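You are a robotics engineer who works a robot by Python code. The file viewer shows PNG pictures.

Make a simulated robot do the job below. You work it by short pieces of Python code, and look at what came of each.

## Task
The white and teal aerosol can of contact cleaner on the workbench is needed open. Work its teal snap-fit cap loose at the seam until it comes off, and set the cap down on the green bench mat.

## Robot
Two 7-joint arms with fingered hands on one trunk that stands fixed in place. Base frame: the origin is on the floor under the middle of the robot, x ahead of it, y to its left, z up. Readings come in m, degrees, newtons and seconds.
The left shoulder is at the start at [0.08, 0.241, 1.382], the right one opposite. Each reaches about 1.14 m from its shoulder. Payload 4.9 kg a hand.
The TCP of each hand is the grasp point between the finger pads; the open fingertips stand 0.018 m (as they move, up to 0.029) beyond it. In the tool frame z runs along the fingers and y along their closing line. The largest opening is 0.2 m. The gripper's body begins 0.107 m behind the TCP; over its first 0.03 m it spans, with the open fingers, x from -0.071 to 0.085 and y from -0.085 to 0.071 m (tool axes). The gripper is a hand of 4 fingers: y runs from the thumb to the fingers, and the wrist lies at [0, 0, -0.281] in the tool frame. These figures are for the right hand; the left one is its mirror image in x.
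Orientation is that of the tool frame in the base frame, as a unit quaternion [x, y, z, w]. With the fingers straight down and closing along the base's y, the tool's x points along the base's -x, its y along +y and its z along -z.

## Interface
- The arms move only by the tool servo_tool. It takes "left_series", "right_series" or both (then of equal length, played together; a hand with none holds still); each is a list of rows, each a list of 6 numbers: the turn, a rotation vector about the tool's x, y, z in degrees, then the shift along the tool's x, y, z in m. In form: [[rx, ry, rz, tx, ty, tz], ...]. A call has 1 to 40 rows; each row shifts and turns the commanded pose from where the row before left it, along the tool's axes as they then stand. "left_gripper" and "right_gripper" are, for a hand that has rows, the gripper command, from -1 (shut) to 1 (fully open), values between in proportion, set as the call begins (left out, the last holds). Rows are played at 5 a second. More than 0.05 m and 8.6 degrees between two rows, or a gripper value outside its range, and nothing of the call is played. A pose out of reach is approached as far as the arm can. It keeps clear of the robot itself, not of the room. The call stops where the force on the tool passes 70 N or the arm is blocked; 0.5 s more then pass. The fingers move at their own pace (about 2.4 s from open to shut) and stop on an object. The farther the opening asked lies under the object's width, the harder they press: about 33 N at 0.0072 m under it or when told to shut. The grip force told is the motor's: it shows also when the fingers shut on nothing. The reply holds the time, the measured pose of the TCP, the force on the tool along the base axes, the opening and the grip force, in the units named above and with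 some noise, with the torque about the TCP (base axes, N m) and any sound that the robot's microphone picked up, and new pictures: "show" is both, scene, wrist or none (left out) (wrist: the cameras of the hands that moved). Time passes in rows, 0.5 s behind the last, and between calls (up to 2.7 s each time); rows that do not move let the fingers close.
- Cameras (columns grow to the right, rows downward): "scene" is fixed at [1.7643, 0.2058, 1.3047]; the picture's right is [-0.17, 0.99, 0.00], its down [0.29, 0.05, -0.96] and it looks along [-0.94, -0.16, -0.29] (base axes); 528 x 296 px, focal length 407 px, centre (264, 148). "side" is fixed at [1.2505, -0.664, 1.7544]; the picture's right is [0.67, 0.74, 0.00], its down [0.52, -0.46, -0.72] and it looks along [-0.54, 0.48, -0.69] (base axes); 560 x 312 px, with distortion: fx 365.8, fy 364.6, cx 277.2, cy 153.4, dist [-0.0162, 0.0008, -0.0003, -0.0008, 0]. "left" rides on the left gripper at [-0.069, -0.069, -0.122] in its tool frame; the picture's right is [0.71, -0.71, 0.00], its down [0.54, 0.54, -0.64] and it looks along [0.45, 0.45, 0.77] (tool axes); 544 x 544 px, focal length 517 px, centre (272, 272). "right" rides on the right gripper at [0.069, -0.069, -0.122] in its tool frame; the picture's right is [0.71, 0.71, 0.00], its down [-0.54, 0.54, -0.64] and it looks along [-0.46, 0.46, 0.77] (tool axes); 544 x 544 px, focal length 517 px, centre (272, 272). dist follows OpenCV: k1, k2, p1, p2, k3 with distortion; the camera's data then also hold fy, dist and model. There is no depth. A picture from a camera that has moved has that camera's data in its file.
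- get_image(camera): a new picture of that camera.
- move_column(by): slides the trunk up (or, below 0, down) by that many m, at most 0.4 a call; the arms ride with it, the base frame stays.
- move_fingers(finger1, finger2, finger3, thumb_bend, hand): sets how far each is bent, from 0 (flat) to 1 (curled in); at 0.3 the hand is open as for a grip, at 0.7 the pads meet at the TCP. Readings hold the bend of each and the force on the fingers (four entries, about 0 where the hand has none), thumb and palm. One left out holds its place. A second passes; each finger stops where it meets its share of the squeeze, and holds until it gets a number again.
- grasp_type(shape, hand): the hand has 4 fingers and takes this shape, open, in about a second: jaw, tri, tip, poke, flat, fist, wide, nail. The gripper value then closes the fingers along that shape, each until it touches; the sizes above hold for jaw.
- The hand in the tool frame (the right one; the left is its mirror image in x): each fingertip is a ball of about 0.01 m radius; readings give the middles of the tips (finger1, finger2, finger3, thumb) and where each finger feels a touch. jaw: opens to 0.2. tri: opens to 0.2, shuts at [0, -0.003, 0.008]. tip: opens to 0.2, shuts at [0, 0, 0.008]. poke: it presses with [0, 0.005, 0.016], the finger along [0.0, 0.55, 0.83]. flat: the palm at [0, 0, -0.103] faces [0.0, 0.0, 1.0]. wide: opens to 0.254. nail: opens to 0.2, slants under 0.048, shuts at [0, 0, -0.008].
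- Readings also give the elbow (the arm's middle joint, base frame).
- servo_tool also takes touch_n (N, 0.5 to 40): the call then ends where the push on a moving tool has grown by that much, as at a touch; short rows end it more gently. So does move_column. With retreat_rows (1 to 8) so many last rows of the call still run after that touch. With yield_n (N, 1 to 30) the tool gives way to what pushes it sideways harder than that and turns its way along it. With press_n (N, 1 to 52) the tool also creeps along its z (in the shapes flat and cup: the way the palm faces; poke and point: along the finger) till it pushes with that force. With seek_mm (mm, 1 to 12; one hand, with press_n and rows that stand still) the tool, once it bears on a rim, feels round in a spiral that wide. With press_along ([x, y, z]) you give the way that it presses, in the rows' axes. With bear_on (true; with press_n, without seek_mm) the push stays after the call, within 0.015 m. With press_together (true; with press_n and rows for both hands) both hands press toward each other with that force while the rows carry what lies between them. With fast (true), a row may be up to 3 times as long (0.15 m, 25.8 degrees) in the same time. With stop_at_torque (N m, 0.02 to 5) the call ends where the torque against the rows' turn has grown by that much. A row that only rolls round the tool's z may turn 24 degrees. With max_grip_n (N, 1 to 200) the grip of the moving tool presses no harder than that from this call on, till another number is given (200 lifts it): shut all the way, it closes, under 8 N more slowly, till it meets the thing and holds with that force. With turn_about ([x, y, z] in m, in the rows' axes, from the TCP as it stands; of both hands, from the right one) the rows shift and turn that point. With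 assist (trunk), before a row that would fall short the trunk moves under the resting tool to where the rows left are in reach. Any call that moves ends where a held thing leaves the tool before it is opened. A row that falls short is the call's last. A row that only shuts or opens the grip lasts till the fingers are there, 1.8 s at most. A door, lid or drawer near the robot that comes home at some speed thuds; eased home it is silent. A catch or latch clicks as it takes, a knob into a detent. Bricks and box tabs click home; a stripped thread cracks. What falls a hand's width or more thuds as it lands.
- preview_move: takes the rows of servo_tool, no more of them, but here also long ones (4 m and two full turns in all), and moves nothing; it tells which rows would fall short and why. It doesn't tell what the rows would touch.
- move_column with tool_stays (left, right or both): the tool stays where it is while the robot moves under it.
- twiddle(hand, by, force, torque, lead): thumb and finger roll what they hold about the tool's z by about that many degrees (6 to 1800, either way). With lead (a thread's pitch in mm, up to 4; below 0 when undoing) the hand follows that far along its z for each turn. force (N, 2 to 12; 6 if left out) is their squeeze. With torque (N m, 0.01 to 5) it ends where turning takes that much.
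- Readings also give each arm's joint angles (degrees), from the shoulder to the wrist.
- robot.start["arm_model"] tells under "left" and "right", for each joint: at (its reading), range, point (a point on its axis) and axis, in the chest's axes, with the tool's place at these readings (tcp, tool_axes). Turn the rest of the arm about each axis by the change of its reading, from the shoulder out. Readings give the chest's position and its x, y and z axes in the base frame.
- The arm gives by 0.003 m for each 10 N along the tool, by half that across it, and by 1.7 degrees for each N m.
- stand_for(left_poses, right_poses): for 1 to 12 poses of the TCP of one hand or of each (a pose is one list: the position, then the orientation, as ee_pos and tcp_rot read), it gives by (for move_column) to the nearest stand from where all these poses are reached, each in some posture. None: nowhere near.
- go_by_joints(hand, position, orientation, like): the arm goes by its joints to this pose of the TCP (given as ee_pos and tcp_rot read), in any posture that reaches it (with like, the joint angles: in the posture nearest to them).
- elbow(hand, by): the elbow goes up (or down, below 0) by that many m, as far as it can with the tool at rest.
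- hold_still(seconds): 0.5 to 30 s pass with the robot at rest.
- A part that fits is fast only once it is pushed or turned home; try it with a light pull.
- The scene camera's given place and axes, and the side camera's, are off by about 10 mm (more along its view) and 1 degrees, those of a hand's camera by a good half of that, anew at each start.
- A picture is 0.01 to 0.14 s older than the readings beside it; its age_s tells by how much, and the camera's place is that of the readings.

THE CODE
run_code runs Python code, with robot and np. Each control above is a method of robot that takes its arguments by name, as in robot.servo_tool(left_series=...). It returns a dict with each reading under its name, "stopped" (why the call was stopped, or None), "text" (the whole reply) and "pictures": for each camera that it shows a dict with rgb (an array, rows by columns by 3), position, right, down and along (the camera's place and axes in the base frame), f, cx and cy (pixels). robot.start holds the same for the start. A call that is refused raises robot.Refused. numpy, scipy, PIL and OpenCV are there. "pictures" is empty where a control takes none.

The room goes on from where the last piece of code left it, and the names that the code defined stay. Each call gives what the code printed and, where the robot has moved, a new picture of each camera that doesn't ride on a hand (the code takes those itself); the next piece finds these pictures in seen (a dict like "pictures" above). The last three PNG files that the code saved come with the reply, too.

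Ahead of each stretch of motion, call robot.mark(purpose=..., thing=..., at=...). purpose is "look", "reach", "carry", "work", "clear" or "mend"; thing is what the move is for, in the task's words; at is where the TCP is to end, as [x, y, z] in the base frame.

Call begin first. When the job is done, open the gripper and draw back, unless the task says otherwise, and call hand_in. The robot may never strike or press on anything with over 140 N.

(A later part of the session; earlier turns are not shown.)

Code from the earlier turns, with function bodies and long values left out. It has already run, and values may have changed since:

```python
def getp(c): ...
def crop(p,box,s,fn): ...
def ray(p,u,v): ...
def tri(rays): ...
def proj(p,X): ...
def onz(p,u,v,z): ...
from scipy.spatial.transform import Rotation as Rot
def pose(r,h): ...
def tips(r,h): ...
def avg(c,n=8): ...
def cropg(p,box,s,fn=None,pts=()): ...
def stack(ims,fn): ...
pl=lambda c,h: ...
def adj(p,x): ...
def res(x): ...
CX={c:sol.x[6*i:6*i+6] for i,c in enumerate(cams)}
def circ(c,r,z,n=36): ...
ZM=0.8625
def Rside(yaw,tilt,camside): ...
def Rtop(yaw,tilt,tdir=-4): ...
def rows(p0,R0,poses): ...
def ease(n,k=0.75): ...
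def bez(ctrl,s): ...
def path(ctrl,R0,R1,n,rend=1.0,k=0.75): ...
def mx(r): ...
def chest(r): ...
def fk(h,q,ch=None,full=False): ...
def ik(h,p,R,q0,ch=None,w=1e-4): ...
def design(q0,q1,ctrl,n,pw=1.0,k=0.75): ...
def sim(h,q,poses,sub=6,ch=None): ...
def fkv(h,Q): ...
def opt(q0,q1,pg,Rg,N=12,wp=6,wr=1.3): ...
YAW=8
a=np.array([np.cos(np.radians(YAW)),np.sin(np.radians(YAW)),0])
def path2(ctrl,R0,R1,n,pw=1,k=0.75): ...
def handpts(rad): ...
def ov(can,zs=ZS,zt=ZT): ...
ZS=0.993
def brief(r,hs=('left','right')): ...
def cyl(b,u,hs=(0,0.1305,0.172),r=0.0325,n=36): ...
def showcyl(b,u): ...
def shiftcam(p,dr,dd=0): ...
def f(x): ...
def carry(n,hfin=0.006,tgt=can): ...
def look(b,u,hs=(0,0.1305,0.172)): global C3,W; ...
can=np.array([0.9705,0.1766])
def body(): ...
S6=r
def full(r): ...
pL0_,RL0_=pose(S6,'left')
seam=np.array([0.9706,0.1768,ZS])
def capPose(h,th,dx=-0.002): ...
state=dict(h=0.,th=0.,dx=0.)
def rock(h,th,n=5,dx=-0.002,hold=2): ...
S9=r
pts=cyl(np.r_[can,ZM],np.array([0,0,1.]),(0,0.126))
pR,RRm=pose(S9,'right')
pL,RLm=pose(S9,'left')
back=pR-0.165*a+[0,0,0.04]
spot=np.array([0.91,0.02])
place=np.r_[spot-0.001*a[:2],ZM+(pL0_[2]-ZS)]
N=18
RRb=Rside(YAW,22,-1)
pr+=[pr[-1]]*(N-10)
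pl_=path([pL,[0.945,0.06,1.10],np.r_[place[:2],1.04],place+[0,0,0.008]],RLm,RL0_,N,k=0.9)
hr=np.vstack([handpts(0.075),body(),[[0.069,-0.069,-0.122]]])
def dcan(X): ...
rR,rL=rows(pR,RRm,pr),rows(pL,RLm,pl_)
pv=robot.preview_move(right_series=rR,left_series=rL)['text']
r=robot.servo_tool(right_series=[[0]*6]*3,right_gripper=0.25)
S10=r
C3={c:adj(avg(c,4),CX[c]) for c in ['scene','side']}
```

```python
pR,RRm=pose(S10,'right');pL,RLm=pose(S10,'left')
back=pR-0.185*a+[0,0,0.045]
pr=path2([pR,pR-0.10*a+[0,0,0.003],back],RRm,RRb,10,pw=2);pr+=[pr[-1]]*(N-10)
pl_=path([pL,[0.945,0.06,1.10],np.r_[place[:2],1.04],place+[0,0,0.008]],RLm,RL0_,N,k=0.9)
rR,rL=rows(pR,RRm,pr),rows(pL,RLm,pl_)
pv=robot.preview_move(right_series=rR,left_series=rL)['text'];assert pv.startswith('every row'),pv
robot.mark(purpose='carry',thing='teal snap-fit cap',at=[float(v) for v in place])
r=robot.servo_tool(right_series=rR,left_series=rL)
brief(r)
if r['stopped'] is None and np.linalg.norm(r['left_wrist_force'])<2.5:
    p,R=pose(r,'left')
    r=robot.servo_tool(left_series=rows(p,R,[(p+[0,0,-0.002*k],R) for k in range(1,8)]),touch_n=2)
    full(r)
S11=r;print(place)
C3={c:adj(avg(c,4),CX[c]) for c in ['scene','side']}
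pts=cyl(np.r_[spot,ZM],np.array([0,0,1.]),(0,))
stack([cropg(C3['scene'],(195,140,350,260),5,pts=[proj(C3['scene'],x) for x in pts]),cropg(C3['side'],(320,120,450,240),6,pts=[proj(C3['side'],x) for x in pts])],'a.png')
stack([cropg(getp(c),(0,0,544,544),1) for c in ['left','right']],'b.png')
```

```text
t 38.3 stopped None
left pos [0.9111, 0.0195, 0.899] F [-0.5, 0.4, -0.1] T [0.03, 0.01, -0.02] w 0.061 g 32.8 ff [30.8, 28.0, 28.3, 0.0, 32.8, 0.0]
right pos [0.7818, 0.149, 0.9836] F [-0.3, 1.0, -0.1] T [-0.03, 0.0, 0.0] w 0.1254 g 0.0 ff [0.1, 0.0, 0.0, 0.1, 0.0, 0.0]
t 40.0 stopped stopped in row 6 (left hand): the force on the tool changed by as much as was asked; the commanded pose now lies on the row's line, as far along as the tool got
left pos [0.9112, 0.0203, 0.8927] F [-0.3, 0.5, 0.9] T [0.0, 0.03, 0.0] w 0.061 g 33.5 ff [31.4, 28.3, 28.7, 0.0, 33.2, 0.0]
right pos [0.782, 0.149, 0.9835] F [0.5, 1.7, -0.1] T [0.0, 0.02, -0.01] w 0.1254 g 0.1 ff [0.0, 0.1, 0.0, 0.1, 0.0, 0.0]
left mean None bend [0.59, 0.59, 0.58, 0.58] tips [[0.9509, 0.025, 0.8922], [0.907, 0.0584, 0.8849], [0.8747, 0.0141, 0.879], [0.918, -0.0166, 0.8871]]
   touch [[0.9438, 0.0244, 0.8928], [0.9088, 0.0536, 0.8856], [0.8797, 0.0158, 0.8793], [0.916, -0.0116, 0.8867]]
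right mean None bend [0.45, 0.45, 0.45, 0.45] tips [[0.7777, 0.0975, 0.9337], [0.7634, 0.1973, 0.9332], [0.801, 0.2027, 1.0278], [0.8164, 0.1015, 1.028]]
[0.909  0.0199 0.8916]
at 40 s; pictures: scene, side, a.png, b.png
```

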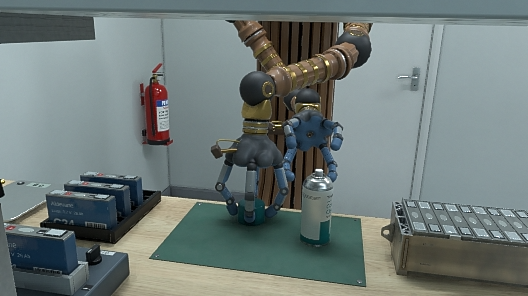

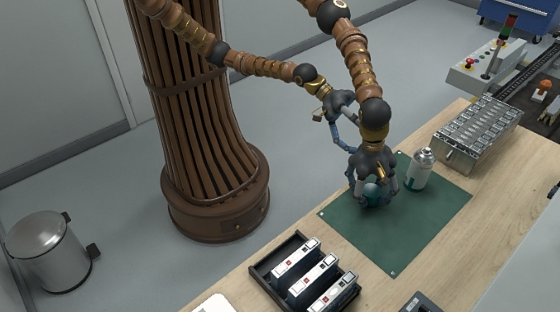

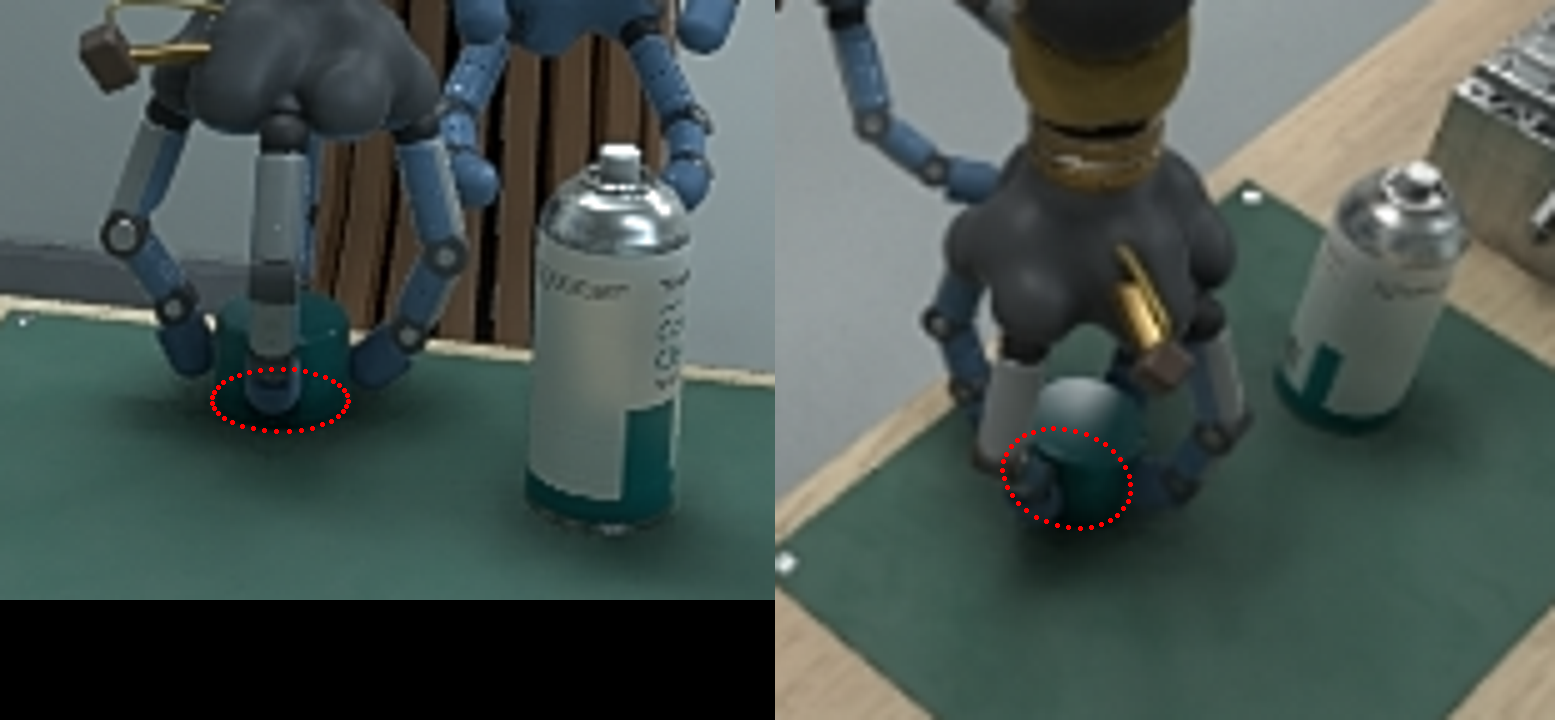

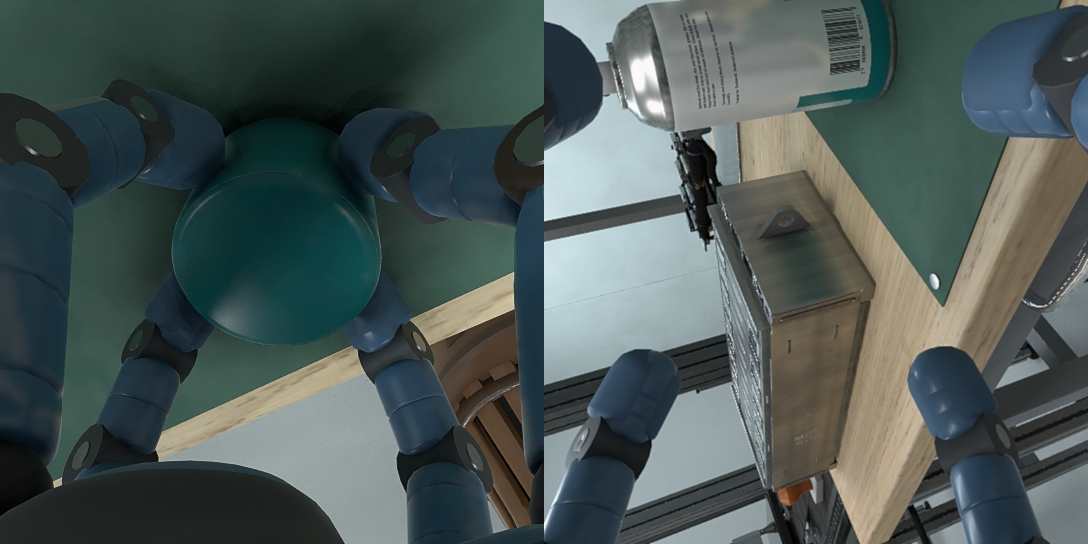

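```python
p,R=pose(S11,'left')
up=p+[-0.02,-0.005,0.2]
robot.mark(purpose='clear',thing='teal snap-fit cap',at=[float(v) for v in up])
r=robot.servo_tool(left_series=[[0]*6]*2,left_gripper=-0.14)
brief(r,['left'])
if max(r['left_finger forces'])<1.5:
    p,R=pose(r,'left')
    r=robot.servo_tool(left_series=rows(p,R,path([p,p+[0,0,0.12],up],R,R,10,k=0.6)),left_gripper=0.5)
    brief(r)
C3={c:adj(avg(c,4),CX[c]) for c in ['scene','side']}
pts=cyl(np.r_[spot,ZM],np.array([0,0,1.]),(0,))+cyl(np.array([0.9702,0.175,ZM]),np.array([0,0,1.]),(0,))
stack([cropg(C3['scene'],(195,140,350,260),5,pts=[proj(C3['scene'],x) for x in pts]),cropg(C3['side'],(320,120,450,240),6,pts=[proj(C3['side'],x) for x in pts])],'a.png')
stack([cropg(getp(c),(0,0,544,544),1) for c in ['left','right']],'b.png')
```

```text
t 41.5 stopped None
left pos [0.9109, 0.0205, 0.8915] F [0.0, 0.4, 1.1] T [-0.03, -0.01, -0.03] w 0.0863 g 0.0 ff [0.0, 0.1, 0.1, 0.0, 0.0, 0.0]
t 44.0 stopped None
left pos [0.8893, 0.0155, 1.0919] F [0.7, -0.4, 0.6] T [-0.01, 0.03, 0.01] w 0.1473 g 0.0 ff [0.0, 0.1, 0.1, 0.0, 0.0, 0.1]
right pos [0.7819, 0.1487, 0.9833] F [-0.2, -0.3, 1.0] T [0.02, 0.0, 0.0] w 0.1254 g 0.1 ff [0.0, 0.0, 0.1, 0.1, 0.0, 0.1]
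at 44 s; pictures: scene, side, a.png, b.png
```

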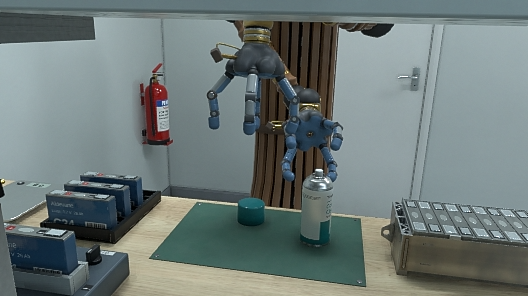

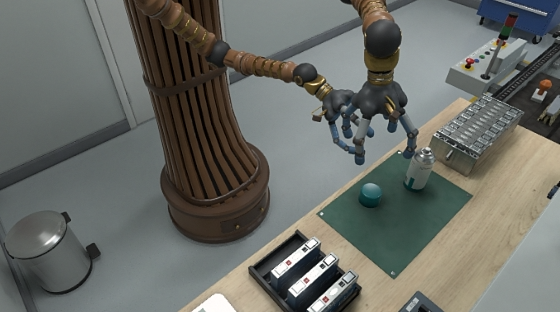

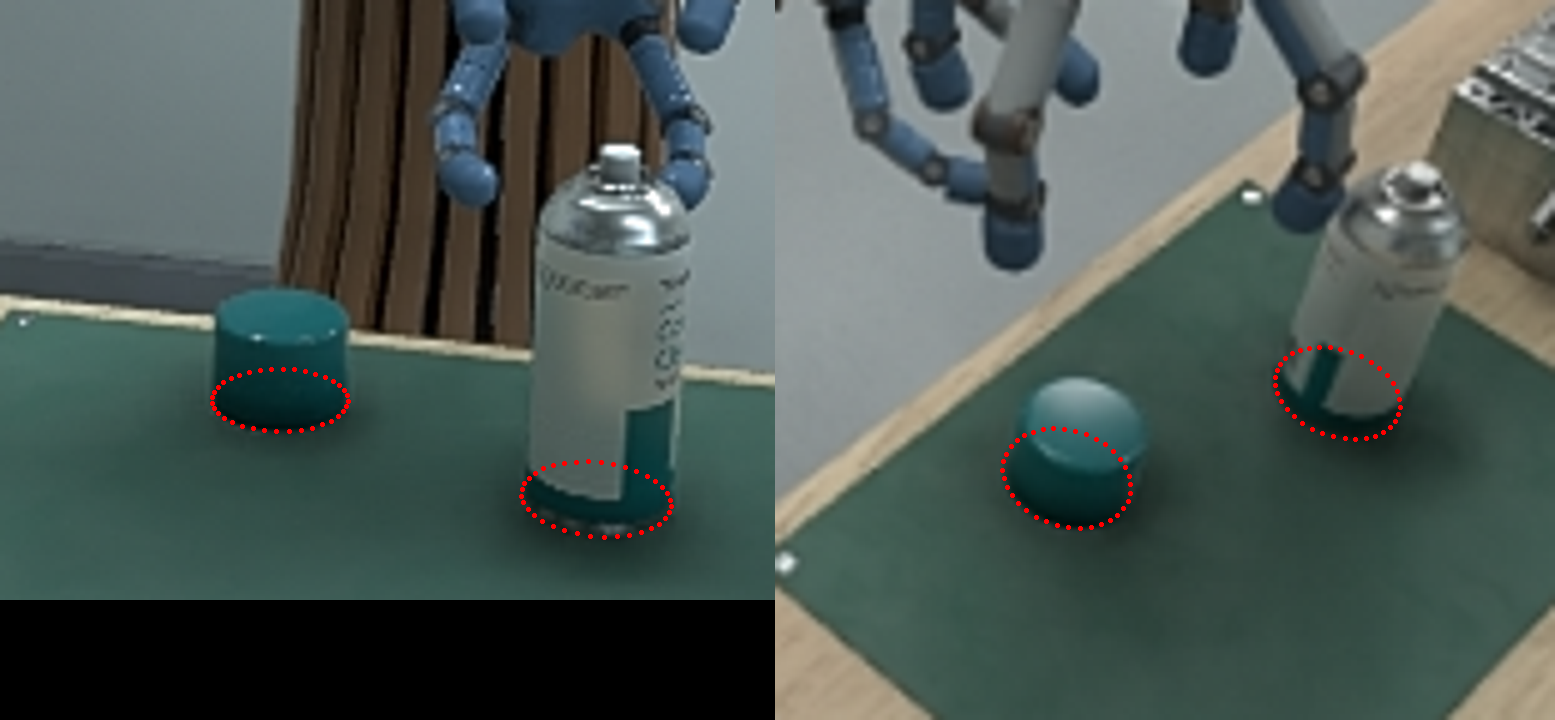

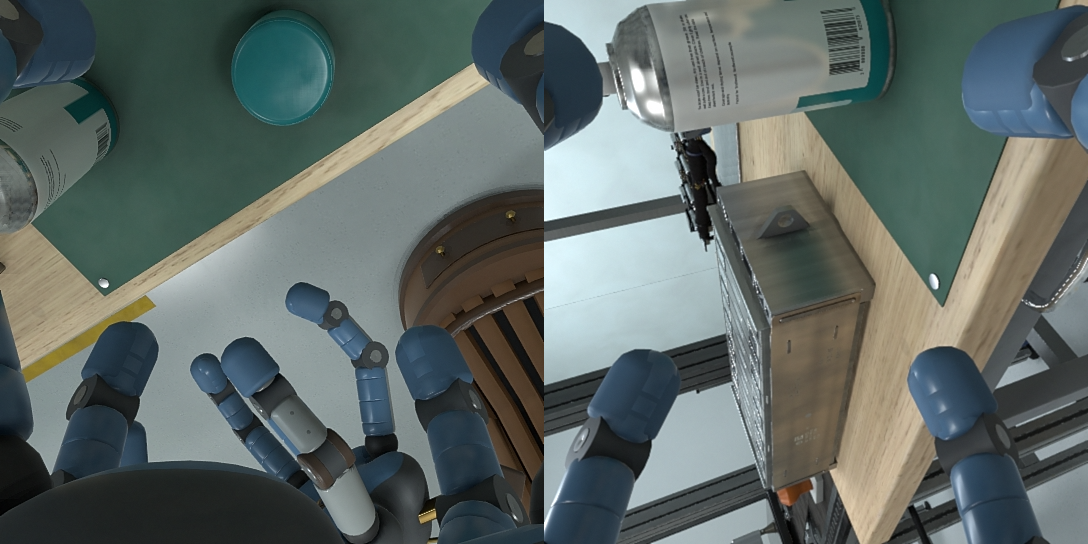

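Request:
hand_in()

```text
Handed in.
```

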